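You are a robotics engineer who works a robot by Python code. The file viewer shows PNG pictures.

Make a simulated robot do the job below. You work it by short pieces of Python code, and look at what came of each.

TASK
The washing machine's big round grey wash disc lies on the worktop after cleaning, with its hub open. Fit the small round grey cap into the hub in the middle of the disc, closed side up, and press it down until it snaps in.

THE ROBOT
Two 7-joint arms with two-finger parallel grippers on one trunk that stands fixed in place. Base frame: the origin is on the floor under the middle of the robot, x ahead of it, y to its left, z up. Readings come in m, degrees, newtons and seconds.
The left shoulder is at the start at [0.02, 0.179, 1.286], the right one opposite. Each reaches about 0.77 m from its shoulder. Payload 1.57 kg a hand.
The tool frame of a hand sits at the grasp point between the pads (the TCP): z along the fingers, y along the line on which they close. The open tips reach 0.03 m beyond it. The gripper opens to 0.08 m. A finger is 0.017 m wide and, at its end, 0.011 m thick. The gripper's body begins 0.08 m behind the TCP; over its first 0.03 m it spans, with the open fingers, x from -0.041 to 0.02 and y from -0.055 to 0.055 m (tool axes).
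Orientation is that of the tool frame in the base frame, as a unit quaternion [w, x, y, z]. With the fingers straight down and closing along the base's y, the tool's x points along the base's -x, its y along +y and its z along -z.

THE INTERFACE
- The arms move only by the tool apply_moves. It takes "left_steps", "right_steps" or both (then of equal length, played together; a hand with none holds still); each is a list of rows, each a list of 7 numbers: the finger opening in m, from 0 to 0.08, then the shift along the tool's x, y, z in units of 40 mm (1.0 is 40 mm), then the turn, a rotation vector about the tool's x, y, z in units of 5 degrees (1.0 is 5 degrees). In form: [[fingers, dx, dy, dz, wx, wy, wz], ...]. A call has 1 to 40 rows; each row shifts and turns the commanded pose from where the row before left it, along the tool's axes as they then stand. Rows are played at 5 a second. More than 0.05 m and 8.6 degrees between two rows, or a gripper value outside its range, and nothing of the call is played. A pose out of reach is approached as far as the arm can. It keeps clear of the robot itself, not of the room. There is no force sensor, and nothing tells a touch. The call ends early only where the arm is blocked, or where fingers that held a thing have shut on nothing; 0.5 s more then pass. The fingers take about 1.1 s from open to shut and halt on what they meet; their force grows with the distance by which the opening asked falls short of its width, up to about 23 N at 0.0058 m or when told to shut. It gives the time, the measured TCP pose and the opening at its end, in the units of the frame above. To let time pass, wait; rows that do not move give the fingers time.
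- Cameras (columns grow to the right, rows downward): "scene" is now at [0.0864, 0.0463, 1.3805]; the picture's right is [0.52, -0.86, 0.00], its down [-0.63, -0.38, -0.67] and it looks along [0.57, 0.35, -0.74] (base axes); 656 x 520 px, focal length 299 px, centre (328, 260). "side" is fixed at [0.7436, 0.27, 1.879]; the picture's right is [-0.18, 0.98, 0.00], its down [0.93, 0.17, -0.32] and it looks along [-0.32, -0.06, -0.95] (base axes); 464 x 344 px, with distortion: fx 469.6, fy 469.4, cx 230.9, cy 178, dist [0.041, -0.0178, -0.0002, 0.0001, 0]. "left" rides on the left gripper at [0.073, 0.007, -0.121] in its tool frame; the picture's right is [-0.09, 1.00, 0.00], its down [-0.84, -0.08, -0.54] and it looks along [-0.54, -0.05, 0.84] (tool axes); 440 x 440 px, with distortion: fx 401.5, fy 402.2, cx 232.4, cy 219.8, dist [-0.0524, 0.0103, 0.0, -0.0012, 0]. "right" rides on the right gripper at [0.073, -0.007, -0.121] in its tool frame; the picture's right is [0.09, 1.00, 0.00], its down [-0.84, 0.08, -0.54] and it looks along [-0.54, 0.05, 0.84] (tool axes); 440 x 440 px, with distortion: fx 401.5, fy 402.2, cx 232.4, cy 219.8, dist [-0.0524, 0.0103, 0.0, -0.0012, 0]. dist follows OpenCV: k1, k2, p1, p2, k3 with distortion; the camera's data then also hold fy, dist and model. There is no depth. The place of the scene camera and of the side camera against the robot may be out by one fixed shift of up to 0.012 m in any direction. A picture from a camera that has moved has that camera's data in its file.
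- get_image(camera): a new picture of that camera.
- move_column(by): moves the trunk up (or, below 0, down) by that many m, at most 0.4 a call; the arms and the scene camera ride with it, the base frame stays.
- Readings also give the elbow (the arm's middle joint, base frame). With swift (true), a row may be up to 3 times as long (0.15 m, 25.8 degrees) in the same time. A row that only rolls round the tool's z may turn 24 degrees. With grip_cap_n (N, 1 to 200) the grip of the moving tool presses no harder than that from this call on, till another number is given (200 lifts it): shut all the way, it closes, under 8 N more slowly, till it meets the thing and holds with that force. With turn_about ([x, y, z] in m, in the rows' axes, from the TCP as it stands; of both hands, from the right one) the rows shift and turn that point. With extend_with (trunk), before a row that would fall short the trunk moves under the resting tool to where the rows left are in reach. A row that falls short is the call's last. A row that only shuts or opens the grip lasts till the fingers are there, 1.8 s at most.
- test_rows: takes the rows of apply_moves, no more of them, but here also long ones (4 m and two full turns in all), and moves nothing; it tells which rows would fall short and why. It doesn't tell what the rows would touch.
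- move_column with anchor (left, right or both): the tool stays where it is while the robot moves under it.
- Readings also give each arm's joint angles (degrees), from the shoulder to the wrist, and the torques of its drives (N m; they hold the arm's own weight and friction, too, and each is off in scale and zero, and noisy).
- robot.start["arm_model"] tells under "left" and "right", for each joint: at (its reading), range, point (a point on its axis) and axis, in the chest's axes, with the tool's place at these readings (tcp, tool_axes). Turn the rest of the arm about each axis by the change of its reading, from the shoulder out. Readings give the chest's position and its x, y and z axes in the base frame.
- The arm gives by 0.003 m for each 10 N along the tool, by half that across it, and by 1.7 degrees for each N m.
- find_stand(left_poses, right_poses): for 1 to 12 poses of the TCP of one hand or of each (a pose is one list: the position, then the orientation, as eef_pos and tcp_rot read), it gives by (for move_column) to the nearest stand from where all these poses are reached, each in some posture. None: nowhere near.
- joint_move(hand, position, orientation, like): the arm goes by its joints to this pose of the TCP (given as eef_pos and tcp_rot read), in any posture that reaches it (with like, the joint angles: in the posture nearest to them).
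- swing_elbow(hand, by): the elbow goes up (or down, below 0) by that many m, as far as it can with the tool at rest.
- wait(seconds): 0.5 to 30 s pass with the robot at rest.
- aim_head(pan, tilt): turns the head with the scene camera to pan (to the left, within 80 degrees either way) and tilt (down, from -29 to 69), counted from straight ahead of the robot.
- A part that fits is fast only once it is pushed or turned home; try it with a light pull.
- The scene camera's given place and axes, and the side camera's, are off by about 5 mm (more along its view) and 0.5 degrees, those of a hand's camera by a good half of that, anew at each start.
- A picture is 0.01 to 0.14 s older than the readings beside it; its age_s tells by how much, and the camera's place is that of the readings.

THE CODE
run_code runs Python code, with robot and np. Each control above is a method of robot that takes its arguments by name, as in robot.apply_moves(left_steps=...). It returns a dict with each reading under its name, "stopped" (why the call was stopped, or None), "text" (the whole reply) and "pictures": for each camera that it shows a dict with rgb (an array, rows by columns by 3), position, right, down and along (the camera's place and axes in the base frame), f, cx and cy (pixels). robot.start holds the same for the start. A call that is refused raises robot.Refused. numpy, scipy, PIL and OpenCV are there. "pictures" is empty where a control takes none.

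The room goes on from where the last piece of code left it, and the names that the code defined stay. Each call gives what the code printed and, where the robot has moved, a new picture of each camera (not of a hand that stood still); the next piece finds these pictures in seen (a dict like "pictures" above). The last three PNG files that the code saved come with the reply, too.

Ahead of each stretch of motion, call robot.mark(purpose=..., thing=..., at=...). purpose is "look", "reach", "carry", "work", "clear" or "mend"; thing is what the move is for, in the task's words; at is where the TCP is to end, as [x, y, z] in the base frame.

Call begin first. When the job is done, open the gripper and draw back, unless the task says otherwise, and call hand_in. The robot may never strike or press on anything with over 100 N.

Request:
begin()

```text
The code runs in /workdir/runs/start0.
t: 0.0
left_eef_pos: [0.3619, 0.2985, 1.2225]
left_tcp_rot: [0.0, 0.0, 1.0, -0.001]
left_opening: 0.08
left_joint angles: [-22.6, 126.1, 29.5, 104.0, 122.6, -84.2, 28.7]
left_joint torques: [7.93, 6.46, 4.06, -2.88, -0.15, -0.07, 0.03]
left_elbow: [0.1144, 0.4068, 1.4451]
right_eef_pos: [0.3998, 0.0076, 1.1569]
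right_tcp_rot: [0.0, 0.0, 1.0, 0.001]
right_opening: 0.0801
right_joint angles: [86.8, 15.4, -69.9, 91.5, 87.3, -109.3, 75.1]
right_joint torques: [12.43, -1.11, 5.19, 0.07, 0.1, 0.09, 0.02]
right_elbow: [0.3105, -0.2324, 1.2785]
trunk travel left (down, up): [-0.339, 0.231]
chest position: [-0.0001, 0.0009, 1.2859]
chest axes: [[1.0, 0.0, 0.0], [0.0, 1.0, 0.0], [0.0, 0.0, 1.0]]
head pan, tilt: [31.2, 47.9]
at 0 s; pictures: scene, right, left, side
```

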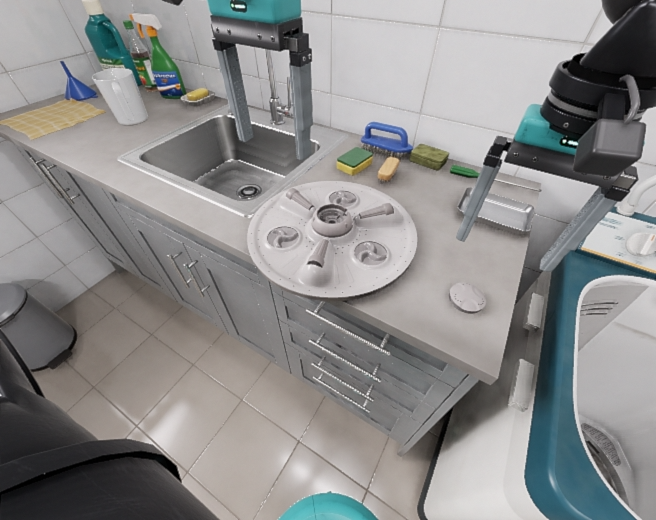

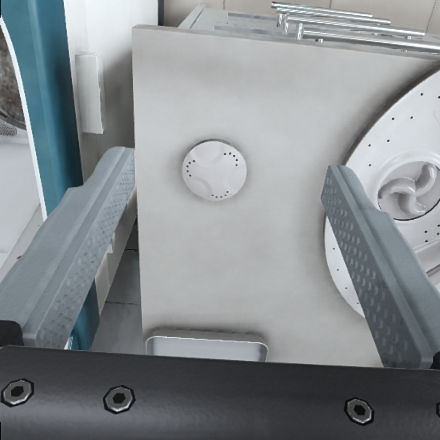

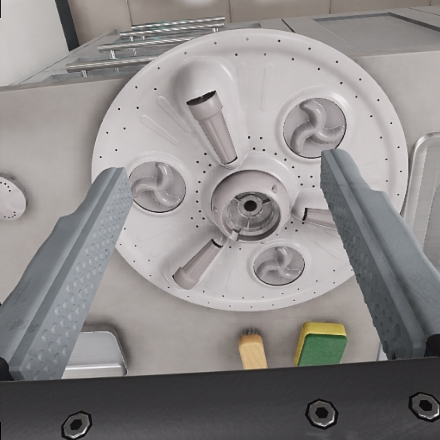

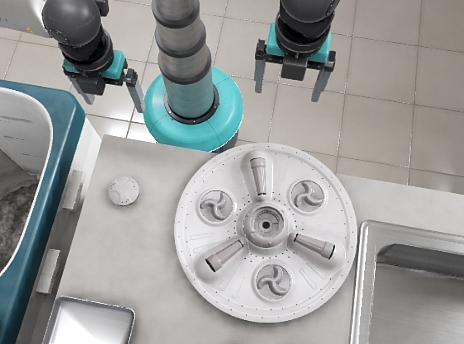

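```python
from PIL import Image
import cv2
S=robot.start
print(S.keys())
P=S['pictures']
for k,v in P.items():
    print(k,{a:(b if a!='rgb' else b.shape) for a,b in v.items()})
print(S['arm_model'])
def crop(p,c,r,name,sc=8):
    im=p['rgb']; x,y=c
    x0,y0=int(x-r),int(y-r)
    I=Image.fromarray(im).crop((x0,y0,x0+2*r,y0+2*r)).resize((2*r*sc,2*r*sc),Image.BICUBIC)
    I.save(name); print(name,x0,y0,sc)
crop(P['right'],(214,170),50,'a.png',9)
crop(P['left'],(250,205),60,'b.png',8)
crop(P['scene'],(467,297),35,'c.png',12)
```

```text
dict_keys(['stopped', 'text', 't', 'left_eef_pos', 'left_tcp_rot', 'left_opening', 'left_joint angles', 'left_joint torques', 'left_elbow', 'right_eef_pos', 'right_tcp_rot', 'right_opening', 'right_joint angles', 'right_joint torques', 'right_elbow', 'trunk travel left (down, up)', 'chest position', 'chest axes', 'head pan, tilt', 'pictures', 'arm_model'])
scene {'position': array([0.0864, 0.0463, 1.3805]), 'right': array([ 0.5178, -0.8555,  0.    ]), 'down': array([-0.6348, -0.3843, -0.6703]), 'along': array([ 0.5735,  0.3471, -0.742 ]), 'f': 299.3, 'cx': 328.0, 'cy': 260.0, 'age_s': 0.045, 'rgb': (520, 656, 3)}
right {'position': array([3.2660e-01, 5.0000e-04, 1.2787e+00]), 'right': array([-9.250e-02,  9.957e-01, -6.000e-04]), 'down': array([0.8371, 0.0781, 0.5414]), 'along': array([ 0.5392,  0.0497, -0.8408]), 'f': 401.5, 'cx': 232.4, 'cy': 219.8, 'fy': 402.2, 'dist': array([-0.0524,  0.0103,  0.    , -0.0012,  0.    ]), 'model': 'radial', 'age_s': 0.043, 'rgb': (440, 440, 3)}
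left {'position': array([0.2869, 0.3044, 1.3452]), 'right': array([ 9.160e-02,  9.958e-01, -2.000e-04]), 'down': array([ 0.8364, -0.0768,  0.5426]), 'along': array([ 0.5404, -0.0499, -0.84  ]), 'f': 401.5, 'cx': 232.4, 'cy': 219.8, 'fy': 402.2, 'dist': array([-0.0524,  0.0103,  0.    , -0.0012,  0.    ]), 'model': 'radial', 'age_s': 0.052, 'rgb': (440, 440, 3)}
side {'position': array([0.7436, 0.27  , 1.879 ]), 'right': array([-0.176 ,  0.9844,  0.    ]), 'down': array([ 0.9323,  0.1667, -0.3209]), 'along': array([-0.3159, -0.0565, -0.9471]), 'f': 469.6, 'cx': 230.9, 'cy': 178.0, 'fy': 469.4, 'dist': array([ 0.041 , -0.0178, -0.0002,  0.0001,  0.    ]), 'model': 'radial', 'age_s': 0.043, 'rgb': (344, 464, 3)}
{'left': {'at': [-22.64, 126.13, 29.48, 104.0, 122.56, -84.17, 28.67], 'range': [[-66.0, 170.0], [-23.0, 147.0], [-147.0, 147.0], [2.0, 144.0], [-164.0, 164.0], [-115.0, 115.0], [-172.0, 172.0]], 'point': [[0.02, 0.1132, 0.0], [0.02, 0.1792, 0.0], [0.0398, 0.2498, 0.0475], [0.1132, 0.4062, 0.1594], [0.2011, 0.3854, 0.1659], [0.3606, 0.2982, 0.1474], [0.3607, 0.2982, 0.0924]], 'axis': [[0.0, -1.0, 0.0], [0.923, 0.0, -0.3849], [-0.2269, -0.8076, -0.5443], [0.1836, 0.5134, -0.8383], [-0.8731, 0.4769, 0.1009], [-0.4794, -0.8776, -0.0005], [-0.0008, -0.0001, 1.0]], 'slides': [False, False, False, False, False, False, False], 'tcp': [0.3608, 0.2982, -0.0626], 'tool_axes': [[-1.0, -0.0004, -0.0008], [-0.0004, 1.0, 0.0001], [0.0008, 0.0001, -1.0]]}, 'right': {'at': [86.81, 15.41, -69.91, 91.54, 87.28, -109.29, 75.07], 'range': [[-66.0, 170.0], [-23.0, 147.0], [-147.0, 147.0], [2.0, 144.0], [-164.0, 164.0], [-115.0, 115.0], [-172.0, 172.0]], 'point': [[0.02, -0.1132, 0.0], [0.02, -0.1792, 0.0], [0.1041, -0.2024, -0.0047], [0.3079, -0.231, -0.0063], [0.3562, -0.1593, 0.0209],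 [0.4005, 0.0074, 0.0813], [0.4005, 0.0074, 0.0263]], 'axis': [[0.0, -1.0, 0.0], [-0.0556, 0.0, -0.9985], [0.9625, -0.2658, -0.0536], [-0.039, -0.3311, 0.9428], [0.2423, 0.9122, 0.3304], [0.9665, -0.2567, 0.0], [0.0, 0.0, -1.0]], 'slides': [False, False, False, False, False, False, False], 'tcp': [0.4005, 0.0074, -0.1287], 'tool_axes': [[-1.0, -0.0008, 0.0], [-0.0008, 1.0, 0.0], [0.0, 0.0, -1.0]]}}
a.png 164 120 9
b.png 190 145 8
c.png 432 262 12
at 0 s; pictures: a.png, b.png, c.png
```

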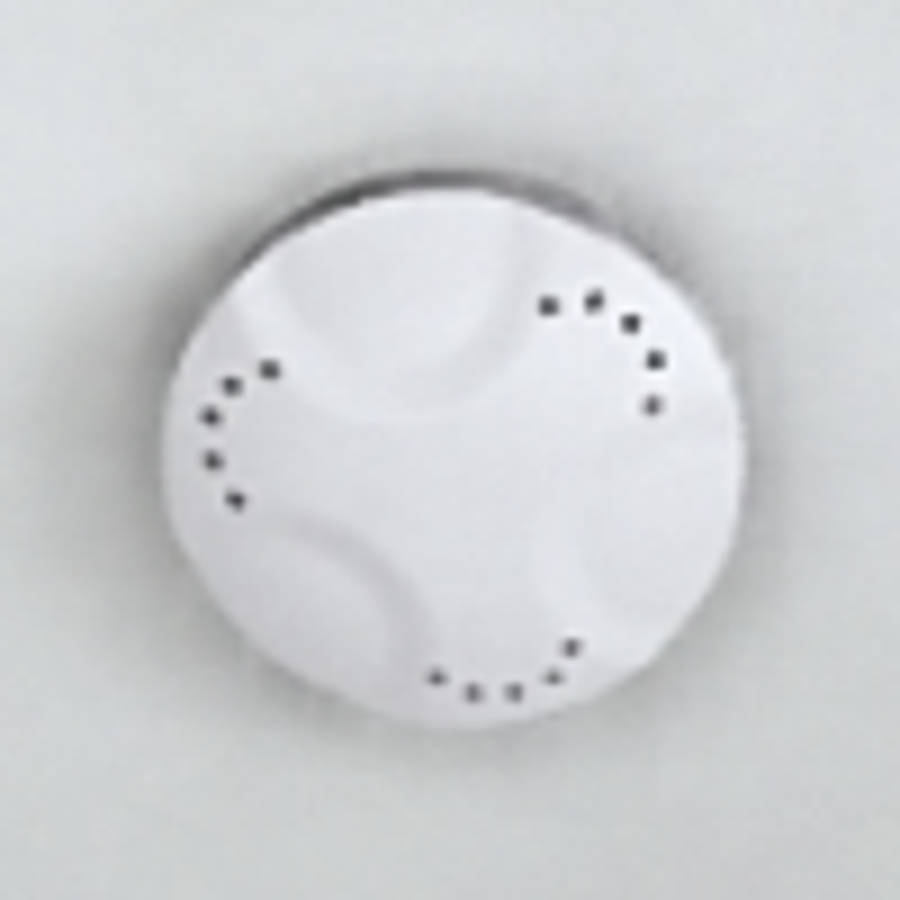

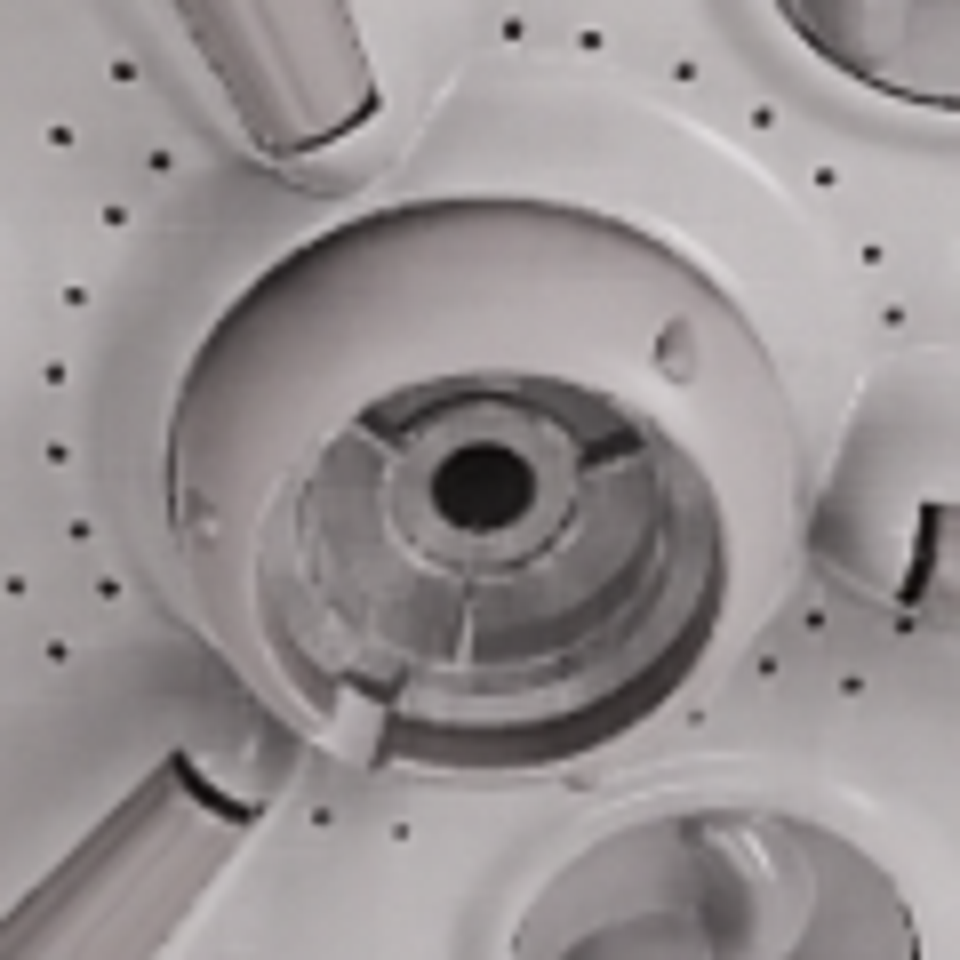

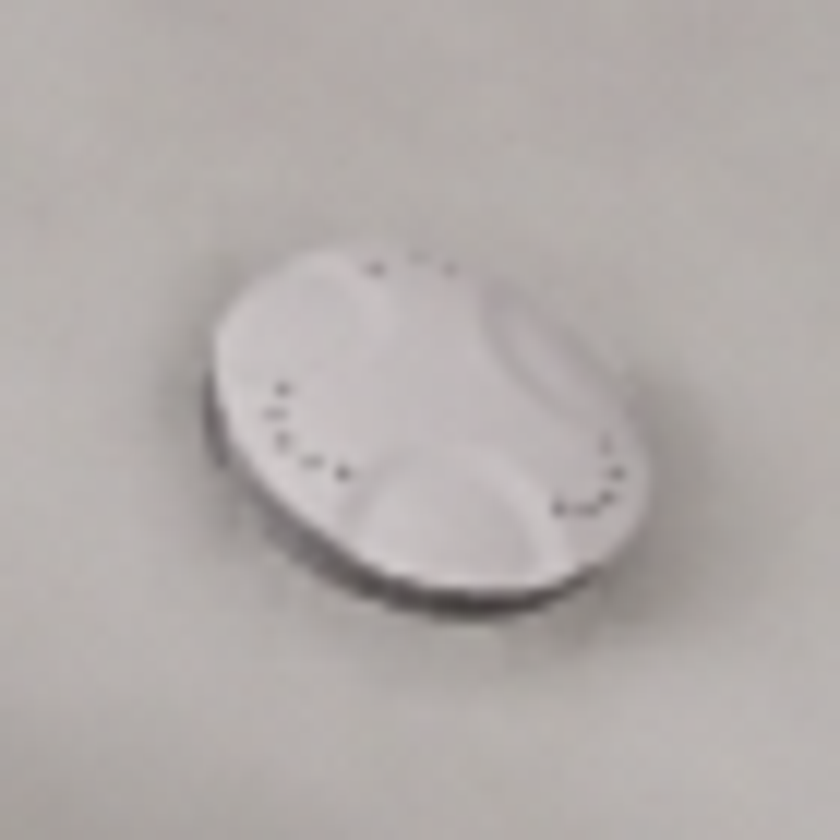

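```python
crop(P['scene'],(333,220),40,'a.png',11)
crop(P['side'],(266,224),40,'b.png',11)
crop(P['side'],(124,191),30,'c.png',14)
```

```text
a.png 293 180 11
b.png 226 184 11
c.png 94 161 14
at 0 s; pictures: a.png, b.png, c.png
```

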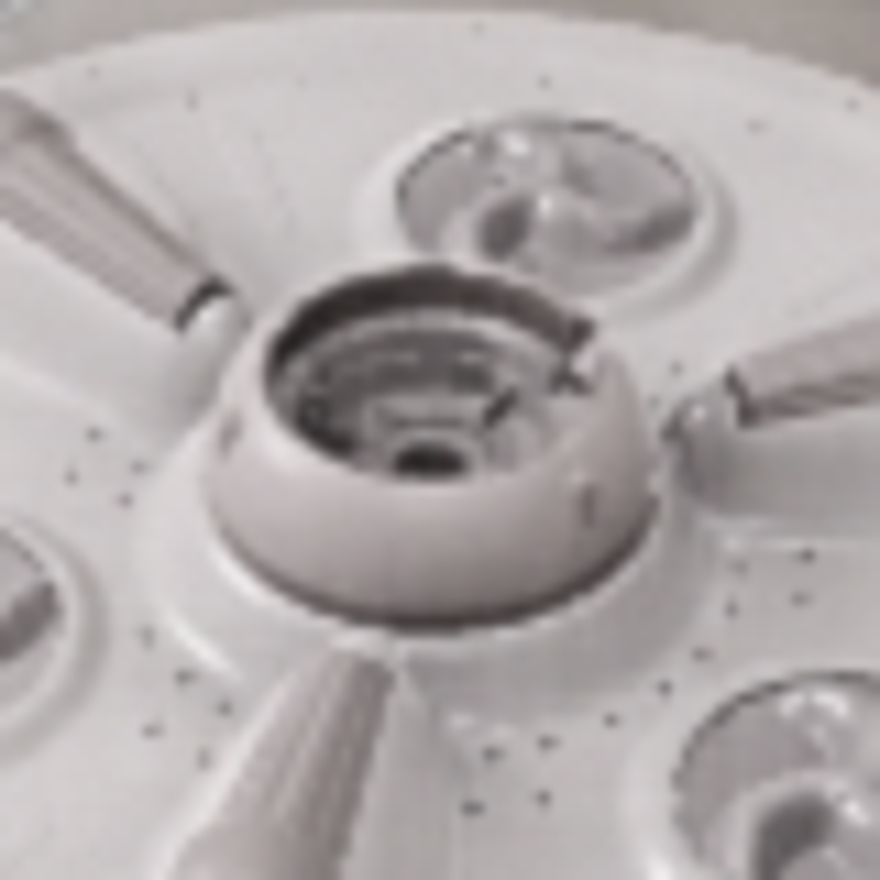

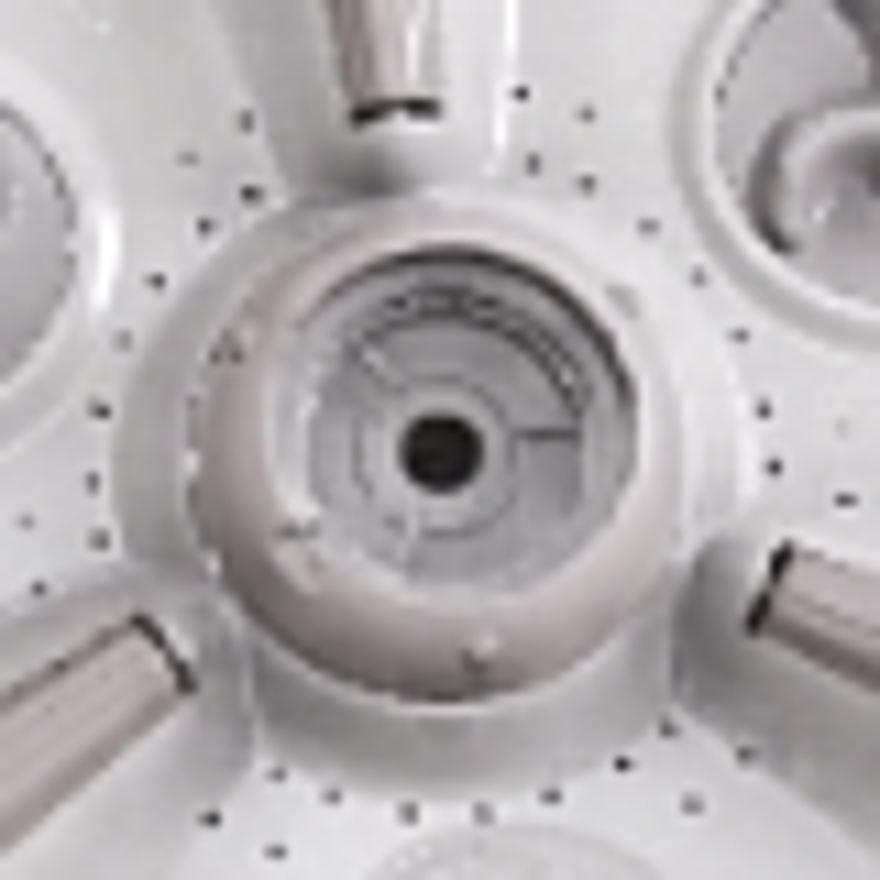

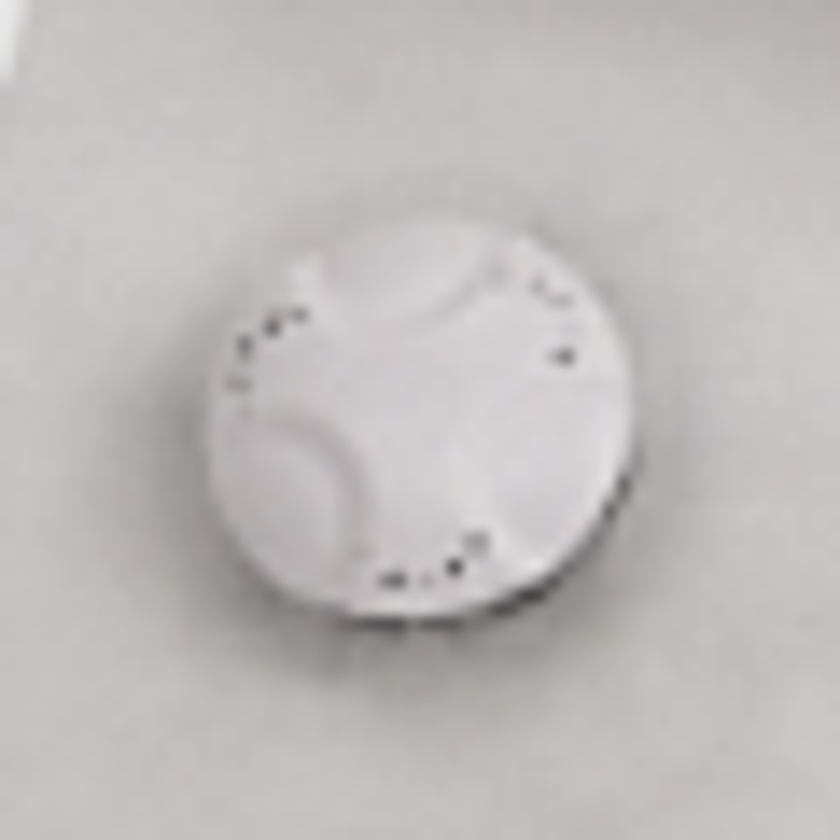

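```python
from scipy.optimize import least_squares
from scipy.spatial.transform import Rotation as Rot
def KD(p):
    return np.array([[p['f'],0,p['cx']],[0,p.get('fy',p['f']),p['cy']],[0,0,1.]]), np.array(p.get('dist',np.zeros(5)),float)
def RM(p): return np.array([p['right'],p['down'],p['along']])
def ray(p,uv):
    K,D=KD(p)
    n=cv2.undistortPoints(np.array([[uv]],float),K,D)[0,0]
    d=RM(p).T@np.array([n[0],n[1],1]); return np.array(p['position']),d/np.linalg.norm(d)
def proj(p,X):
    X=np.atleast_2d(X).astype(float); K,D=KD(p)
    c=(X-p['position'])@RM(p).T
    return cv2.projectPoints(c,np.zeros(3),np.zeros(3),K,D)[0][:,0]
def onz(p,uv,z):
    o,d=ray(p,uv); return o+d*(z-o[2])/d[2]
def tri(obs):
    A=np.zeros((3,3));b=np.zeros(3)
    for p,uv in obs:
        o,d=ray(p,uv);M=np.eye(3)-np.outer(d,d);A+=M;b+=M@o
    X=np.linalg.solve(A,b)
    return X,[np.round(proj(p,X)[0]-uv,1) for p,uv in obs]
def C(x0,y0,sc): return lambda X,Y:(x0+X/sc-0.5,y0+Y/sc-0.5)
r0=C(164,120,9); l0=C(190,145,8); sc_cap=C(432,262,12); sc_h=C(293,180,11); si_h=C(226,184,11); si_c=C(94,161,14)
np.set_printoptions(precision=4,suppress=True)
print('hole',tri([(P['left'],l0(483,487)),(P['scene'],sc_h(430,462)),(P['side'],si_h(441,453))]))
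print('rim c',tri([(P['left'],l0(490,568)),(P['scene'],sc_h(436,376)),(P['side'],si_h(456,420))]))
print('cap c',tri([(P['right'],r0(453,458)),(P['scene'],sc_cap(432,418)),(P['side'],si_c(420,415))]))
print('cap hole',tri([(P['right'],r0(652,405)),(P['scene'],sc_cap(283,388)),(P['side'],si_c(563,356))]))
print('cap hole',tri([(P['right'],r0(548,305)),(P['scene'],sc_cap(345,472)),(P['side'],si_c(500,275))]))
print('cap hole',tri([(P['right'],r0(269,370)),(P['scene'],sc_cap(560,508)),(P['side'],si_c(300,315))]))
print('cap hole',tri([(P['right'],r0(572,647)),(P['scene'],sc_cap(375,269)),(P['side'],si_c(477,543))]))
print('corner',tri([(P['right'],(132,27)),(P['scene'],(497,378)),(P['side'],(104,135))]))
Image.fromarray(P['scene']['rgb']).crop((230,150,560,400)).resize((1320,1000),Image.BICUBIC).save('a.png')
Image.fromarray(P['right']['rgb']).resize((1100,1100),Image.BICUBIC).save('b.png')
Image.fromarray(P['left']['rgb']).resize((1100,1100),Image.BICUBIC).save('c.png')
```

```text
hole (array([0.5209, 0.3012, 0.9511]), [array([-1.4, -1.3]), array([-0.4, -0.7]), array([-0. ,  0.6])])
rim c (array([0.5204, 0.3012, 0.9736]), [array([-1.6, -1.3]), array([-1. , -0.8]), array([-0.5,  0.7])])
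cap c (array([ 0.4938, -0.0049,  0.929 ]), [array([-3. , -2.7]), array([-1.1, -1.7]), array([0.1, 0.2])])
cap hole (array([0.4827, 0.0158, 0.9349]), [array([-2.5, -3. ]), array([-0.6, -1.7]), array([0.2, 0.3])])
cap hole (array([0.4721, 0.0038, 0.9354]), [array([-2.9, -3.4]), array([-0.6, -1.9]), array([0.3, 0.4])])
cap hole (array([ 0.483 , -0.0248,  0.9338]), [array([-3.4, -3. ]), array([-1. , -1.8]), array([0.3, 0.3])])
cap hole (array([0.513 , 0.0099, 0.9342]), [array([-2.5, -2.2]), array([-0.8, -1.4]), array([0.1, 0.2])])
corner (array([ 0.374 , -0.0831,  0.9148]), [array([-5.4, -5.5]), array([-2.1, -2.7]), array([0.1, 0.8])])
at 0 s; pictures: a.png, b.png, c.png
```

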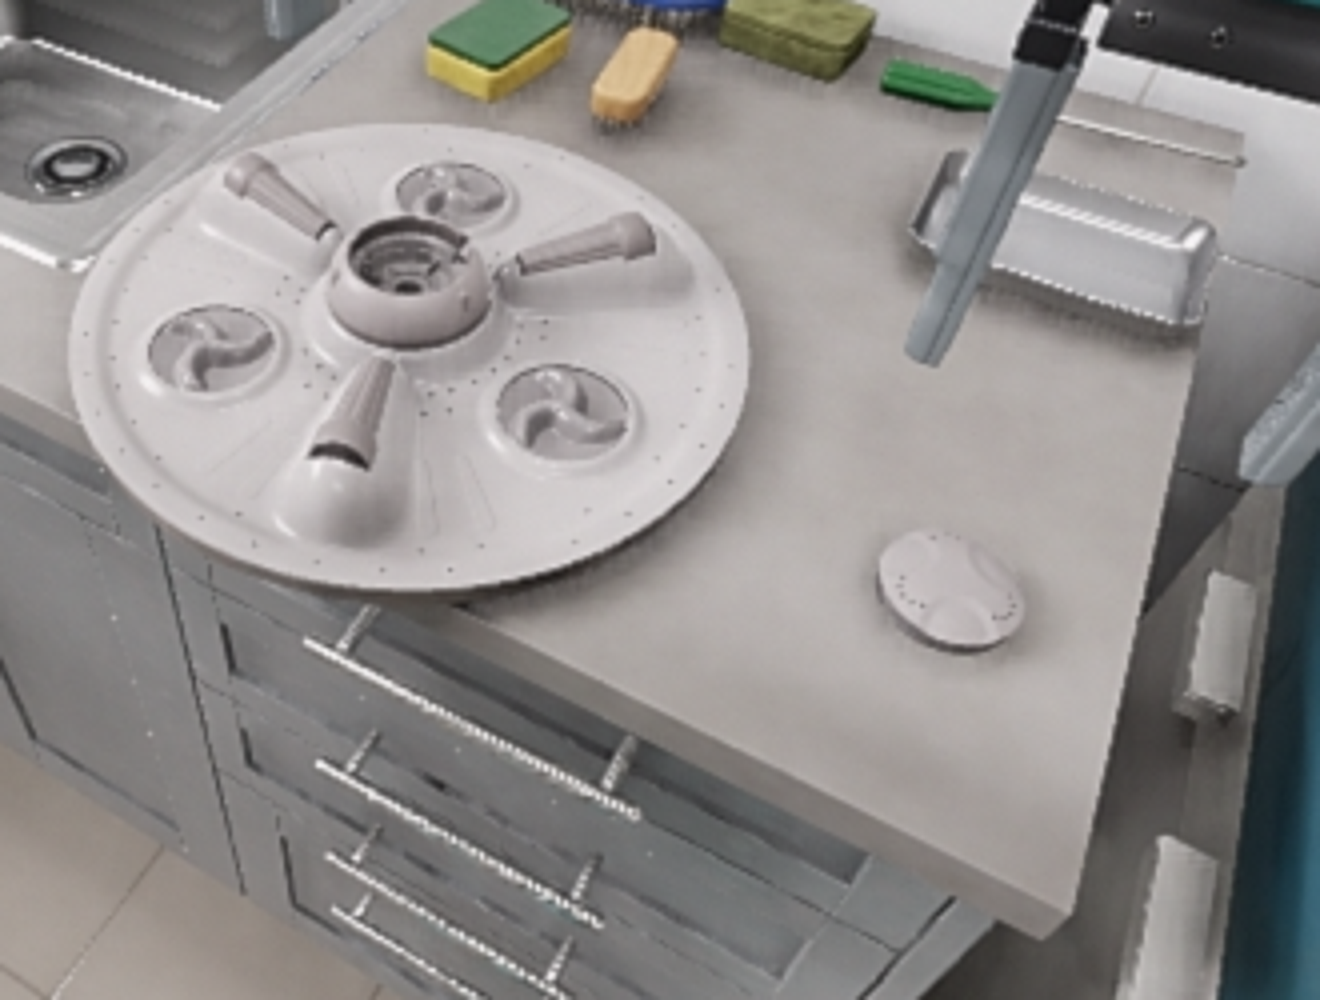

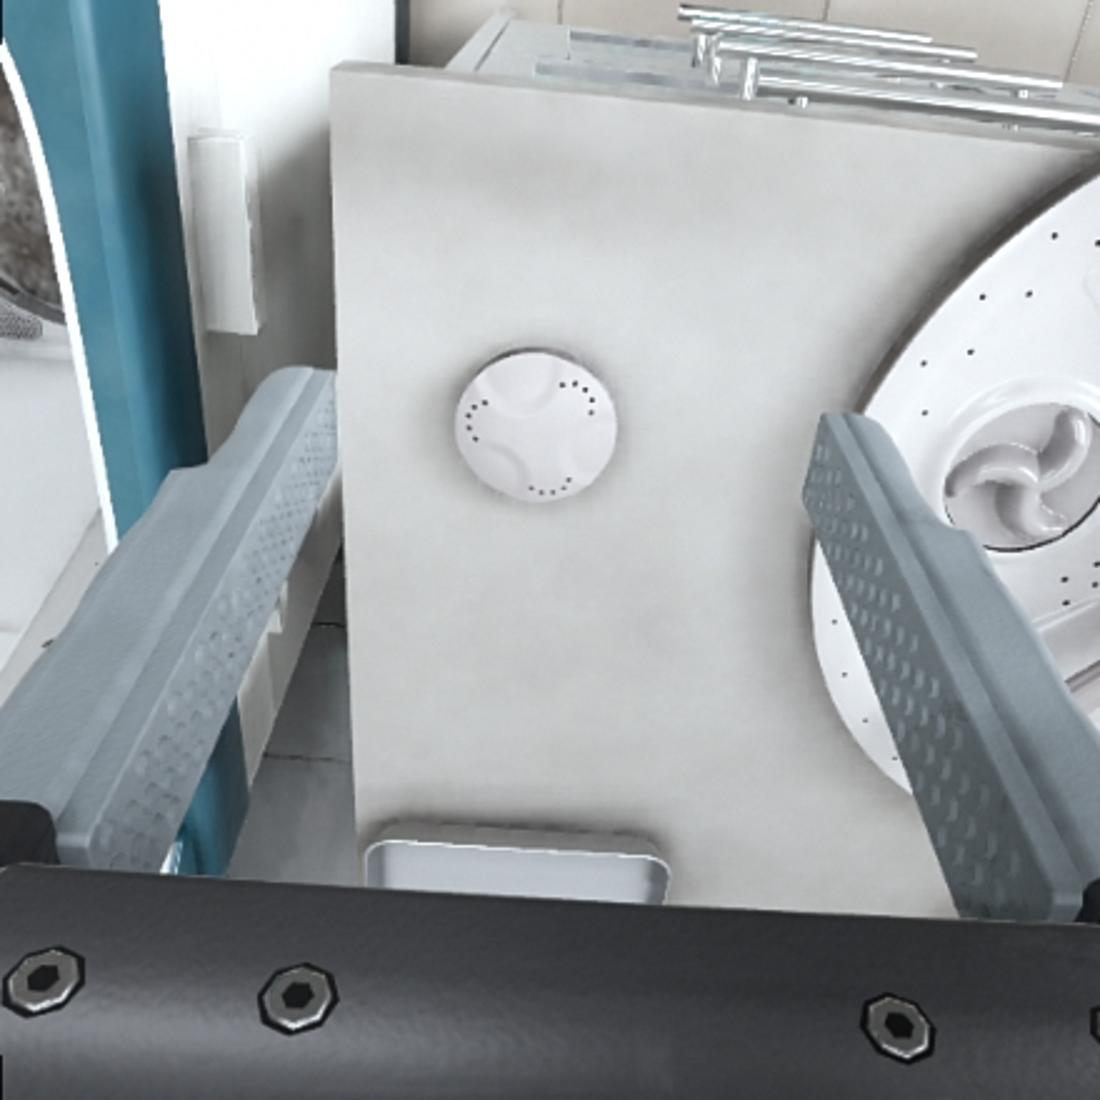

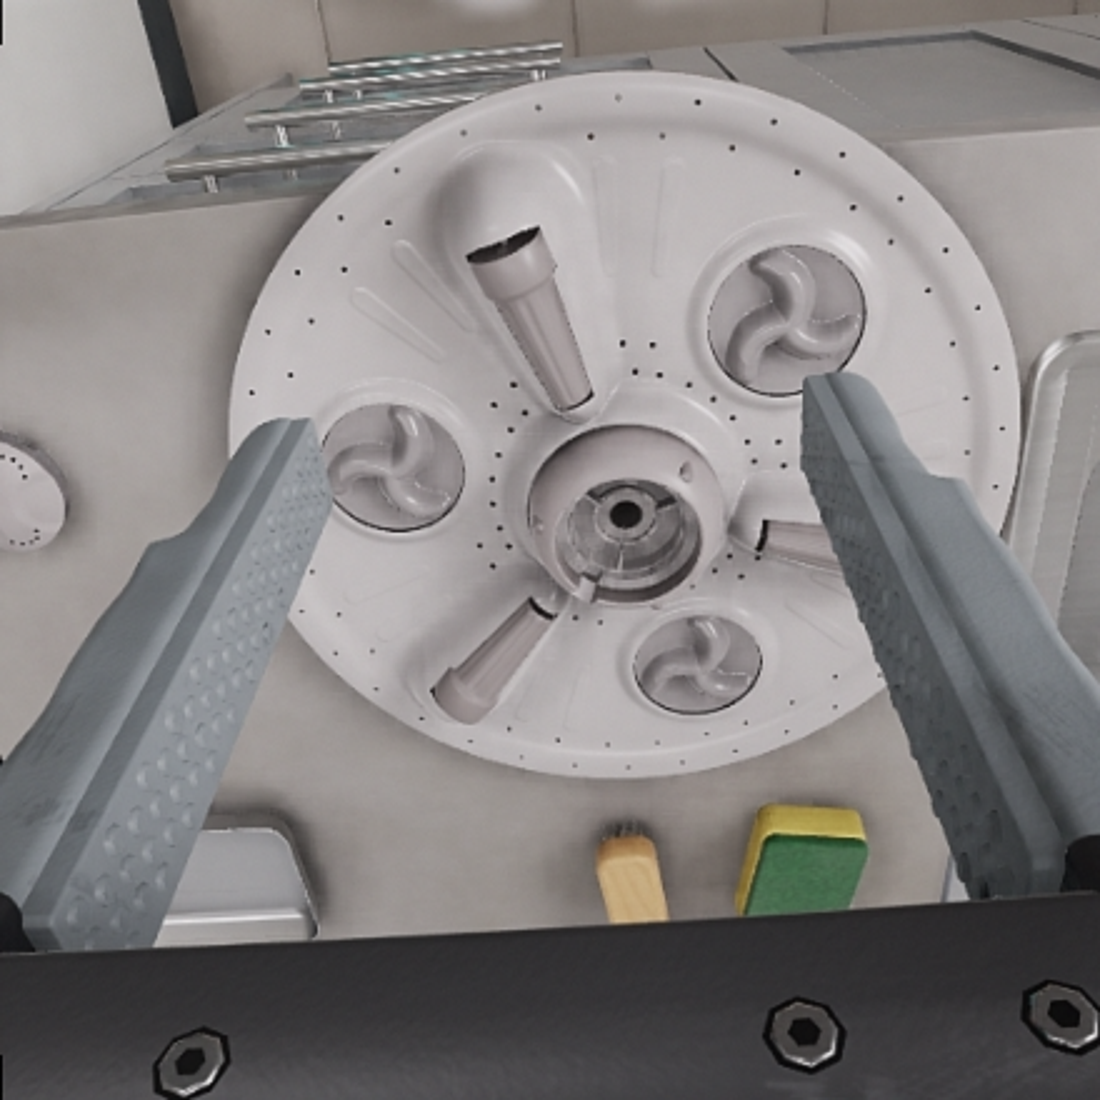

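```python
from scipy import ndimage as ndi
def dots(p,s=0.9,thr=8):
    g=p['rgb'].astype(float).mean(2)
    bg=ndi.grey_closing(g,size=(5,5)) if s<1.2 else ndi.grey_closing(g,size=(int(4*s)|1,)*2)
    L=ndi.gaussian_laplace(g,s)*s*s
    gs=ndi.gaussian_filter(g,s)
    gy,gx=np.gradient(gs);gyy,gyx=np.gradient(gy);_,gxx=np.gradient(gx)
    tr=gxx+gyy;det=gxx*gyy-gyx**2
    lm=(tr/2-np.sqrt(np.maximum(tr*tr/4-det,0)))*s*s
    m=(lm==ndi.maximum_filter(lm,3))&(lm>thr/4)&(det/np.maximum(tr*tr,1e-9)>0.2)
    out=[]
    for y,x in zip(*np.nonzero(m)):
        if x<3 or y<3 or x>=g.shape[1]-3 or y>=g.shape[0]-3: continue
        dx=(L[y,x-1]-L[y,x+1])/(2*(L[y,x-1]-2*L[y,x]+L[y,x+1]));dy=(L[y-1,x]-L[y+1,x])/(2*(L[y-1,x]-2*L[y,x]+L[y+1,x]))
        if abs(dx)<1 and abs(dy)<1: out.append((x+dx,y+dy,lm[y,x]))
    return np.array(out)
D0={k:dots(P[k],0.9,4) for k in P}
def show(p,pts,name,box=None,sc=3,lab=True,curves=()):
    im=Image.fromarray(p['rgb'])
    if box is None: box=(0,0,im.width,im.height)
    I=np.array(im.crop(box).resize(((box[2]-box[0])*sc,(box[3]-box[1])*sc),Image.BICUBIC))
    f=lambda q:(int(round((q[0]-box[0]+0.5)*sc)),int(round((q[1]-box[1]+0.5)*sc)))
    for i,q in enumerate(pts):
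        cv2.circle(I,f(q),5,(255,0,0),1)
        if lab: cv2.putText(I,str(i),(f(q)[0]+5,f(q)[1]-3),0,0.35,(0,0,255),1)
    cols=[(255,0,0),(0,200,0),(0,0,255),(255,160,0),(255,0,255)]
    for j,c in enumerate(curves):
        for q in c: cv2.circle(I,f(q),1,cols[j%5],-1)
    Image.fromarray(I).save(name)
for k in P:
    X=np.array([onz(P[k],q[:2],0.938) for q in D0[k]])
    keep=(np.hypot(X[:,0]-0.52,X[:,1]-0.301)<0.18)|(np.hypot(X[:,0]-0.494,X[:,1]+0.005)<0.034)
    D0[k]=D0[k][keep]; print(k,keep.sum())
show(P['left'],D0['left'],'a.png',(0,10,440,330),3)
show(P['side'],D0['side'],'b.png',(95,130,370,330),5)
show(P['scene'],D0['scene'],'c.png',(240,170,500,320),5)
```

```text
scene 90
right 44
left 209
side 168
at 0 s; pictures: a.png, b.png, c.png
```

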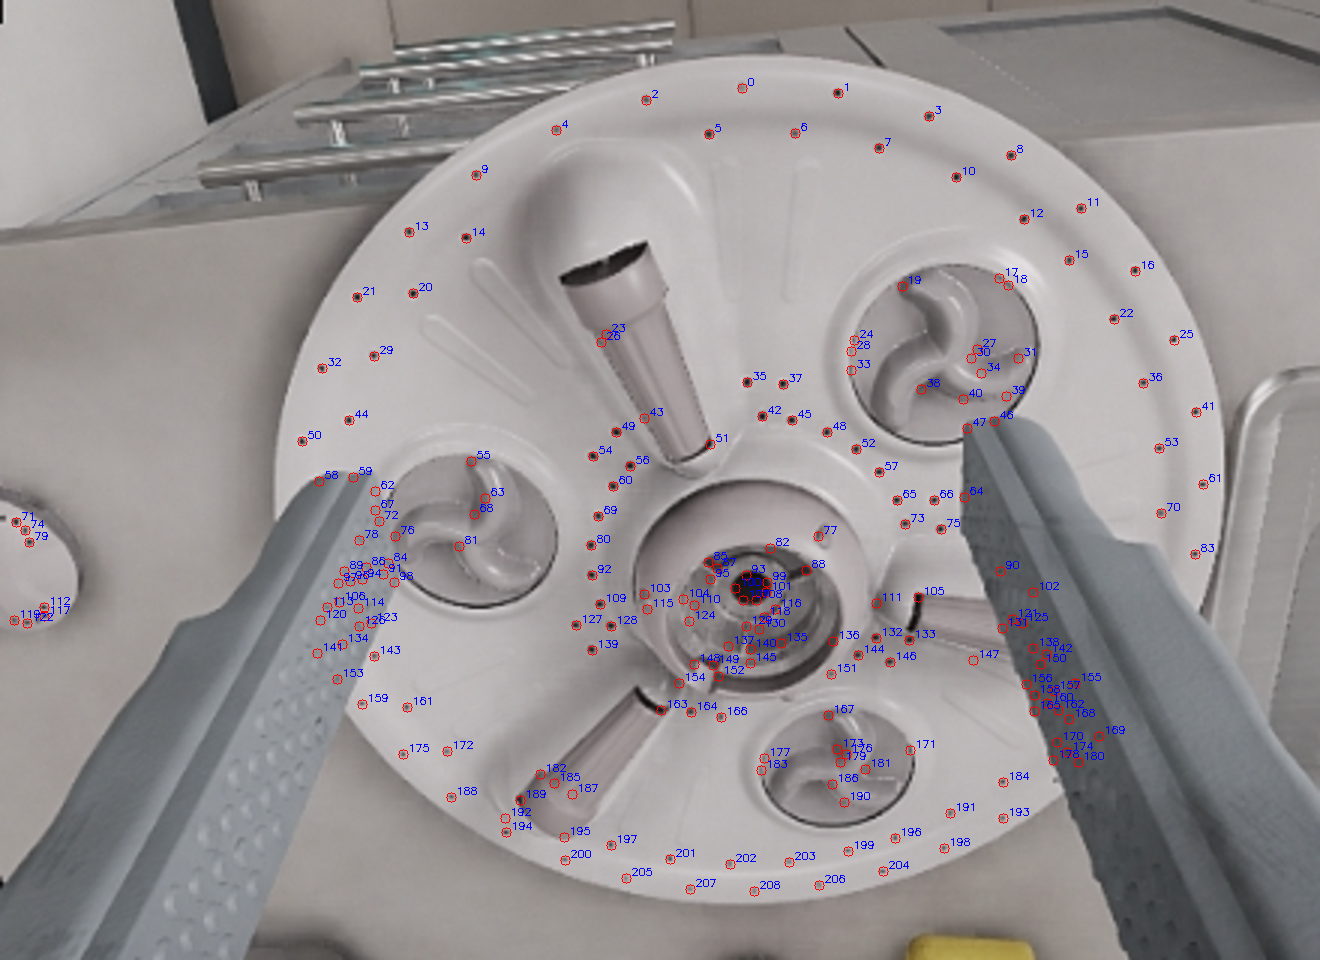

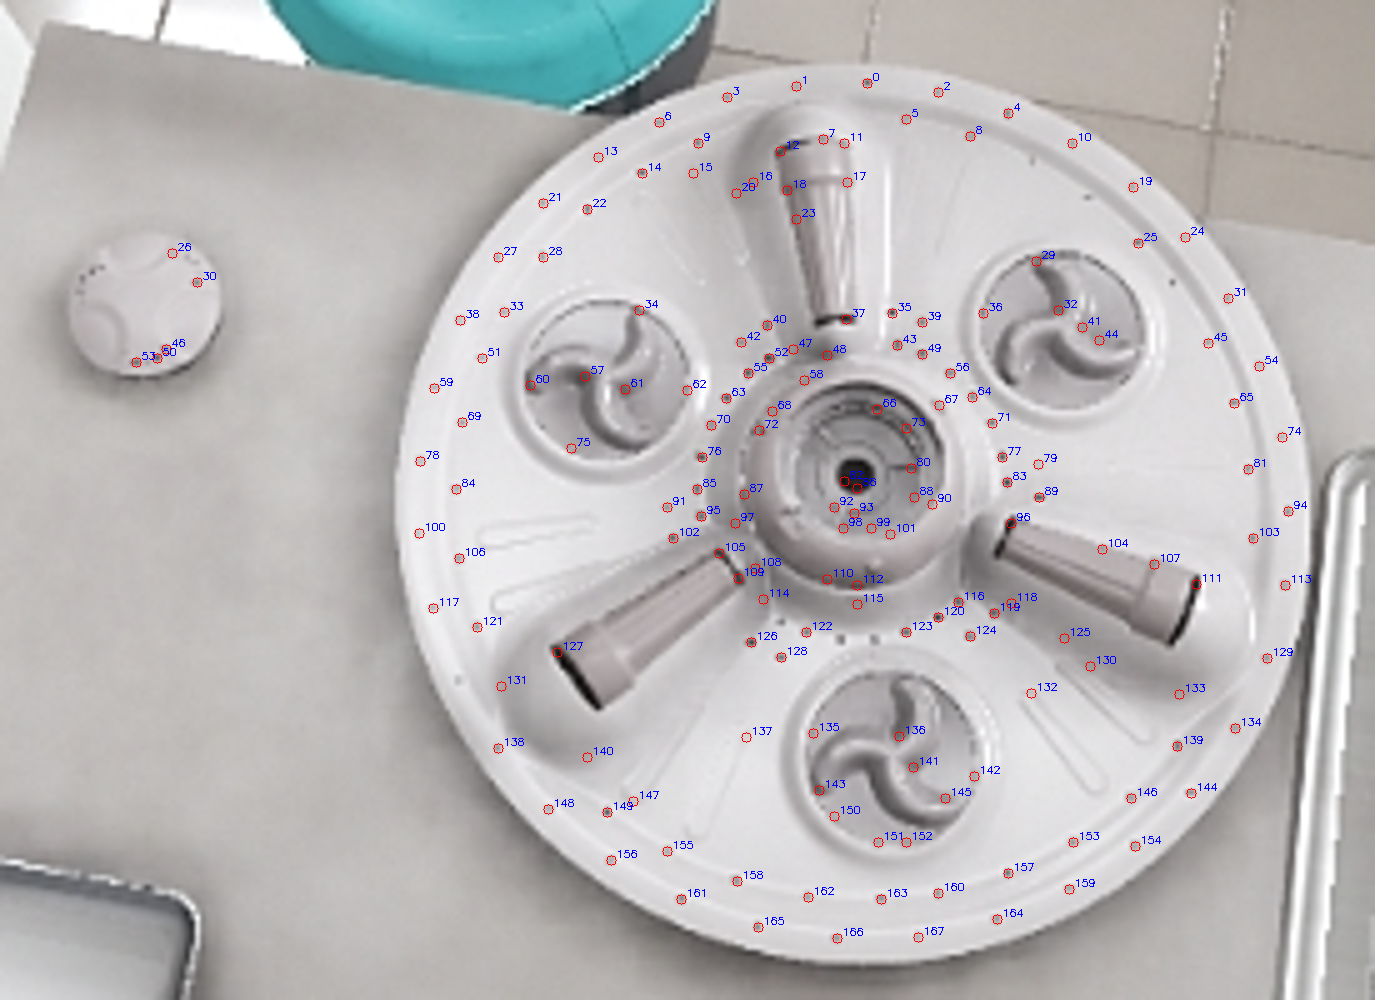

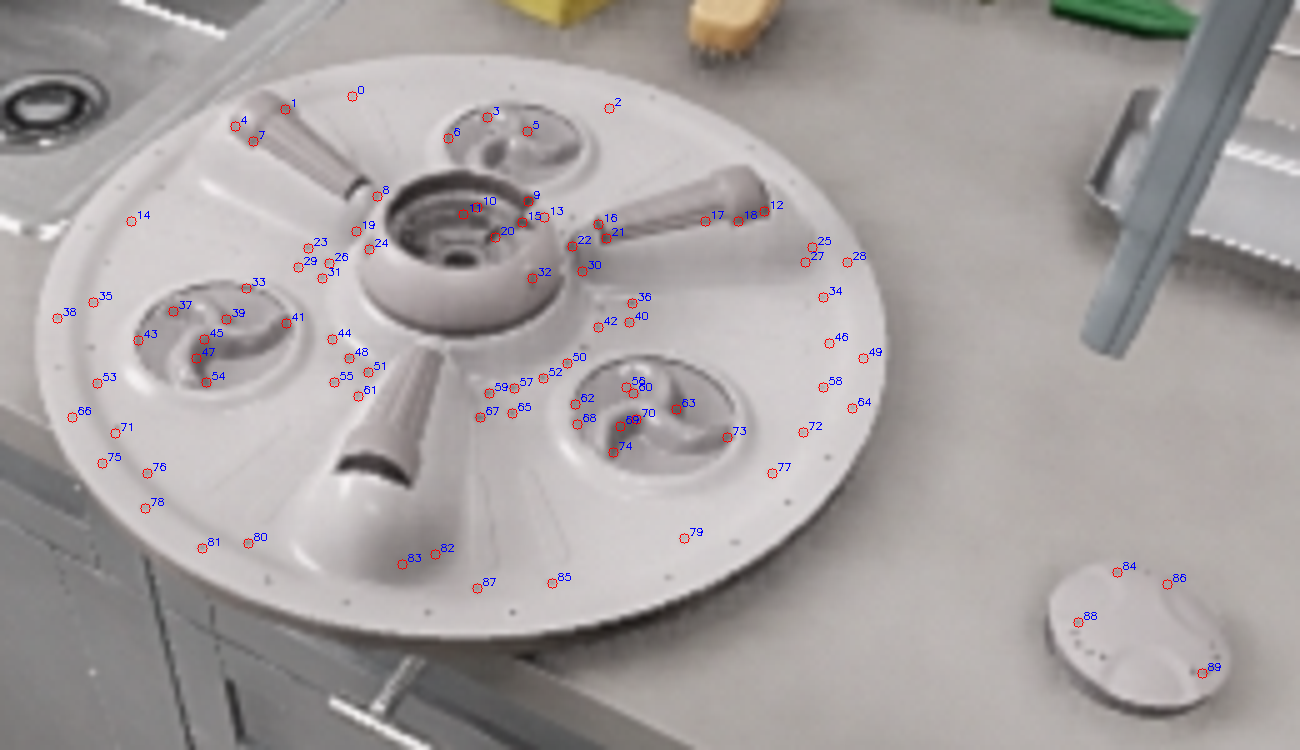

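```python
outer=[0,1,2,3,4,8,9,11,13,16,21,25,32,41,50,61,83,159,175,188,194,200,205,207,208,206,204,198,193]
mid=[5,6,7,10,12,15,22,36,53,70,14,20,29,44,143,161,172,197,201,202,203,199,196,191,184]
inner=[35,37,42,45,48,52,57,65,66,73,75,49,54,56,60,69,80,92,109,127,128,139,164,166,151,144,146,132]
tracks=[]
for i in outer+mid+inner:
    uv=D0['left'][i,:2]; t={'left':uv}
    z=0.943 if i in outer else 0.938
    X=onz(P['left'],uv,z)
    for k in ['side','scene','right']:
        q=proj(P[k],X)[0]; d=np.linalg.norm(D0[k][:,:2]-q,axis=1); j=d.argmin()
        if d[j]<(8 if k=='right' else 2.6): t[k]=D0[k][j,:2]
    if len(t)>1:
        tracks.append(t); X,e=tri([(P[k],v) for k,v in t.items()]); print(i,list(t),X,np.array(e).ravel())
```

```text
0 ['left', 'side'] [0.3466 0.3112 0.9474] [-1.   0.1  0.4  0.1]
1 ['left', 'side', 'scene'] [0.3515 0.3407 0.9483] [-0.7  1.2 -0.   0.  -0.6  0.2]
2 ['left', 'side'] [0.3474 0.2812 0.9466] [-1.4  0.   0.6  0.2]
3 ['left', 'side'] [0.3599 0.3697 0.9473] [ 0.   0.1 -0.  -0. ]
4 ['left', 'side'] [0.3537 0.2516 0.9446] [-1.8 -0.1  0.7  0.3]
8 ['left', 'side'] [0.3743 0.3968 0.9452] [ 0.6 -0.1 -0.3  0. ]
9 ['left', 'side'] [0.3646 0.2236 0.9453] [-2.1 -0.2  0.8  0.4]
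11 ['left', 'side'] [0.3928 0.4207 0.9447] [ 0.9 -0.1 -0.4  0. ]
13 ['left', 'side'] [0.3806 0.1975 0.9432] [-2.5 -0.3  1.   0.5]
16 ['left', 'side'] [0.4156 0.4414 0.9422] [ 1.  -0.2 -0.5  0.1]
21 ['left', 'side'] [0.4006 0.1746 0.9421] [-2.7 -0.3  1.1  0.6]
25 ['left', 'side'] [0.4418 0.4577 0.9406] [ 0.8 -0.1 -0.4  0. ]
32 ['left', 'right'] [0.4214 0.1615 0.9498] [-0.2 -0.7 -0.1  1. ]
41 ['left', 'side'] [0.4702 0.4695 0.9396] [ 1.  -0.2 -0.6  0.1]
61 ['left', 'side'] [0.5004 0.4757 0.9389] [ 0.5 -0.1 -0.3  0. ]
83 ['left', 'side'] [0.5307 0.477  0.9385] [ 0.7 -0.1 -0.4  0. ]
188 ['left', 'right'] [0.6309 0.161  0.9315] [ 0.  -0.2  0.   0.2]
5 ['left', 'side'] [0.3598 0.2998 0.9438] [-1.2  0.1  0.5  0.1]
6 ['left', 'side'] [0.3623 0.3275 0.9426] [-0.6  0.1  0.3  0. ]
12 ['left', 'side'] [0.3964 0.4029 0.9391] [ 0.3 -0.  -0.2  0. ]
22 ['left', 'side'] [0.4341 0.4369 0.9364] [ 0.4 -0.  -0.2  0. ]
36 ['left', 'side'] [0.4584 0.4497 0.9372] [ 0.6 -0.1 -0.3  0. ]
53 ['left', 'side', 'scene'] [0.4849 0.4591 0.932 ] [-0.1 -2.1 -0.5  0.5 -0.1 -0.8]
70 ['left', 'side'] [0.5132 0.4629 0.9353] [ 0.9 -0.1 -0.5  0. ]
14 ['left', 'side'] [0.3852 0.215  0.9395] [-2.5 -0.2  1.   0.5]
20 ['left', 'side'] [0.4025 0.1934 0.9383] [-2.  -0.2  0.8  0.4]
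29 ['left', 'side'] [0.423  0.1741 0.9379] [-2.5 -0.3  1.   0.6]
44 ['left', 'side'] [0.4467 0.1591 0.9365] [-2.3 -0.2  1.   0.6]
203 ['left', 'scene'] [0.6903 0.3106 0.9247] [ 0.2 -0.4  0.2 -0.2]
35 ['left', 'side'] [0.4452 0.3065 0.9393] [-0.5  0.1  0.3  0.1]
37 ['left', 'side'] [0.447  0.3192 0.939 ] [-0.4  0.1  0.2  0. ]
42 ['left', 'side'] [0.4585 0.3109 0.9392] [-0.7  0.1  0.4  0.1]
45 ['left', 'side', 'scene'] [0.4596 0.3228 0.9406] [ 0.7 -0.8  1.1 -0.5  1.7 -0. ]
48 ['left', 'side'] [0.4669 0.3339 0.9393] [-0.7  0.1  0.3  0. ]
52 ['left', 'side'] [0.475  0.3445 0.9381] [-0.6  0.1  0.3  0. ]
57 ['left', 'side', 'scene'] [0.4855 0.3524 0.941 ] [-0.7  1.6 -0.3  0.  -0.9  0.4]
65 ['left', 'side', 'scene'] [0.4986 0.3587 0.9381] [-1.1  1.1 -0.4  0.2 -1.1  0.1]
66 ['left', 'side'] [0.4985 0.3741 0.9383] [ 0.  0. -0. -0.]
73 ['left', 'side'] [0.5081 0.363  0.9372] [-0.1  0.   0.1  0. ]
75 ['left', 'side'] [0.5118 0.3767 0.9369] [-0.1  0.   0.1  0. ]
49 ['left', 'side'] [0.46   0.2568 0.9386] [-1.5  0.   0.7  0.2]
54 ['left', 'side', 'scene'] [0.4697 0.2466 0.9407] [-1.8  1.8  0.3  0.2 -1.   0.5]
56 ['left', 'side'] [0.4738 0.26   0.9385] [-1.5  0.   0.8  0.2]
60 ['left', 'side'] [0.4816 0.2526 0.9385] [-1.5  0.   0.7  0.2]
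69 ['left', 'side'] [0.4936 0.2455 0.9381] [-1.4  0.   0.7  0.2]
80 ['left', 'side'] [0.5059 0.241  0.9379] [-1.2  0.   0.6  0.2]
92 ['left', 'side'] [0.5196 0.2396 0.9371] [-1.   0.   0.5  0.2]
109 ['left', 'side'] [0.5334 0.2403 0.9366] [-1.5  0.   0.8  0.3]
127 ['left', 'side', 'scene', 'right'] [0.544  0.2279 0.9356] [-2.3  0.9 -0.1  0.7 -0.6  1.5  3.   1.8]
128 ['left', 'side'] [0.5439 0.2435 0.9366] [-1.3  0.   0.7  0.2]
139 ['left', 'side', 'right'] [0.5554 0.2337 0.936 ] [-1.6  0.3  0.6  0.5  0.7 -0.6]
164 ['left', 'side'] [0.5907 0.2719 0.9353] [-0.8  0.   0.5  0.1]
166 ['left', 'side'] [0.5945 0.2845 0.9355] [-0.8  0.   0.5  0.1]
151 ['left', 'side'] [0.5757 0.332  0.9366] [-0.7  0.   0.4  0.1]
144 ['left', 'side'] [0.5676 0.3434 0.9363] [-0.4  0.   0.2  0. ]
146 ['left', 'side'] [0.5727 0.3568 0.9355] [-0.3  0.   0.1  0. ]
132 ['left', 'side'] [0.5598 0.3508 0.9361] [-0.5  0.   0.3  0. ]
at 0 s; pictures: none, as the robot has not moved
```

```python
def corr(p,c):
    R=RM(p); U,_,V=np.linalg.svd(R); R=U@V
    q=dict(p); R2=Rot.from_rotvec(c[3:]).as_matrix()@R
    q['position']=np.array(p['position'])+R.T@c[:3]; q['right'],q['down'],q['along']=R2; return q
cams=['left','right','scene','side']
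sig={'left':[.003]*3+[np.radians(.3)]*3,'right':[.003]*3+[np.radians(.3)]*3,'scene':[.008,.008,.01]+[np.radians(.5)]*3,'side':[.008,.008,.01]+[np.radians(.5)]*3}
sg=np.concatenate([sig[k] for k in cams])
capT=[{'right':r0(652,405),'scene':sc_cap(283,388),'side':si_c(563,356),'left':D0['left'][79,:2]},
{'right':r0(548,305),'scene':sc_cap(345,472)},
{'right':r0(269,370),'scene':sc_cap(560,508),'side':si_c(300,315)},
{'right':r0(572,647),'scene':sc_cap(375,269),'side':si_c(477,543),'left':D0['left'][112,:2]},
{'left':l0(483,487),'scene':sc_h(430,462),'side':si_h(441,453)}]
x=np.zeros(24); zo,zm,zi=0.943,0.938,0.938
for it in range(4):
    Q={k:corr(P[k],x[6*i:6*i+6]) for i,k in enumerate(cams)}
    tr=[];grp=[]
    for i in outer+mid+inner:
        g=0 if i in outer else 1 if i in mid else 2
        uv=D0['left'][i,:2]; t={'left':uv}; X=onz(Q['left'],uv,[zo,zm,zi][g])
        for k in ['side','scene','right']:
            q=proj(Q[k],X)[0]; d=np.linalg.norm(D0[k][:,:2]-q,axis=1); j=d.argmin()
            if d[j]<((8 if k=='right' else 2.6) if it<2 else (3 if k=='right' else 1.2)): t[k]=D0[k][j,:2]
        if len(t)>1: tr.append(t);grp.append(g)
    tr+=capT; grp=np.array(grp+[3]*len(capT))
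    def tri2(obs):
        A=np.zeros((3,3));b=np.zeros(3)
        for p,uv in obs:
            o,d=ray(p,uv);M=(np.eye(3)-np.outer(d,d))*(p['f']/np.linalg.norm(o-[0.5,0.2,0.94]))**2;A+=M;b+=M@o
        return np.linalg.solve(A,b)
    def res(x,full=False):
        Q={k:corr(P[k],x[6*i:6*i+6]) for i,k in enumerate(cams)}
        r=[];Xs=[]
        for t in tr:
            ob=[(Q[k],v) for k,v in t.items()];X=tri2(ob);Xs.append(X)
            for p,uv in ob: r+=list((proj(p,X)[0]-uv)/0.3)
        Xs=np.array(Xs)
        if full: return Xs,np.array(r)
        for g in (0,1): r+=list((Xs[grp==g,2]-np.median(Xs[grp==g,2]))/0.0007)
        return np.concatenate([r,x/sg])
    x=least_squares(res,x,x_scale=sg,loss='soft_l1',f_scale=2,max_nfev=15).x
    Xs,r=res(x,True); zo,zm,zi=[np.median(Xs[grp==g,2]) for g in range(3)]
    print(len(r),np.std(r)*.3,zo,zm,zi)
print(x.reshape(4,6)*[1000,1000,1000,57.3,57.3,57.3]);print(Xs[grp==3])
xc=x.copy();Q={k:corr(P[k],x[6*i:6*i+6]) for i,k in enumerate(cams)}
o=Xs[grp==0];f=least_squares(lambda c:np.hypot(o[:,0]-c[0],o[:,1]-c[1])-c[2],[.5,.3,.17]);print(f.x,f.fun.std(),o[:,2].std())
crop(P['right'],(140,35),30,'a.png',14);crop(P['scene'],(492,374),25,'b.png',16);crop(P['side'],(108,140),20,'c.png',20)
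```

```text
278 0.3842869561457043 0.9411274675994467 0.9369855778942426 0.938657920653307
406 0.29317091998051054 0.9292825519334462 0.9253504989959586 0.9270225751830887
386 0.17452685406765586 0.928671487755721 0.9247017390550176 0.9263505465588688
384 0.13100875238804754 0.927260173159324 0.9232676643119353 0.9248691663265847
[[ 0.3097 -0.326   0.6395 -0.0471 -0.1556 -0.009 ]
 [-0.9286  0.6466 -1.7855 -0.0931  0.019  -0.0574]
 [-2.9167  0.6145 11.1962 -0.167  -0.2771  0.1927]
 [-0.0152  0.3085  3.9719  0.5791 -0.0895  0.1203]]
[[ 0.49    0.0179  0.9247]
 [ 0.4798  0.0058  0.9241]
 [ 0.4902 -0.0234  0.9237]
 [ 0.5204  0.0118  0.9245]
 [ 0.5271  0.3042  0.943 ]]
[0.5273 0.3045 0.1783] 0.00016613996585751071 0.000487514289019965
a.png 110 5 14
b.png 467 349 16
c.png 88 120 20
at 0 s; pictures: a.png, b.png, c.png
```

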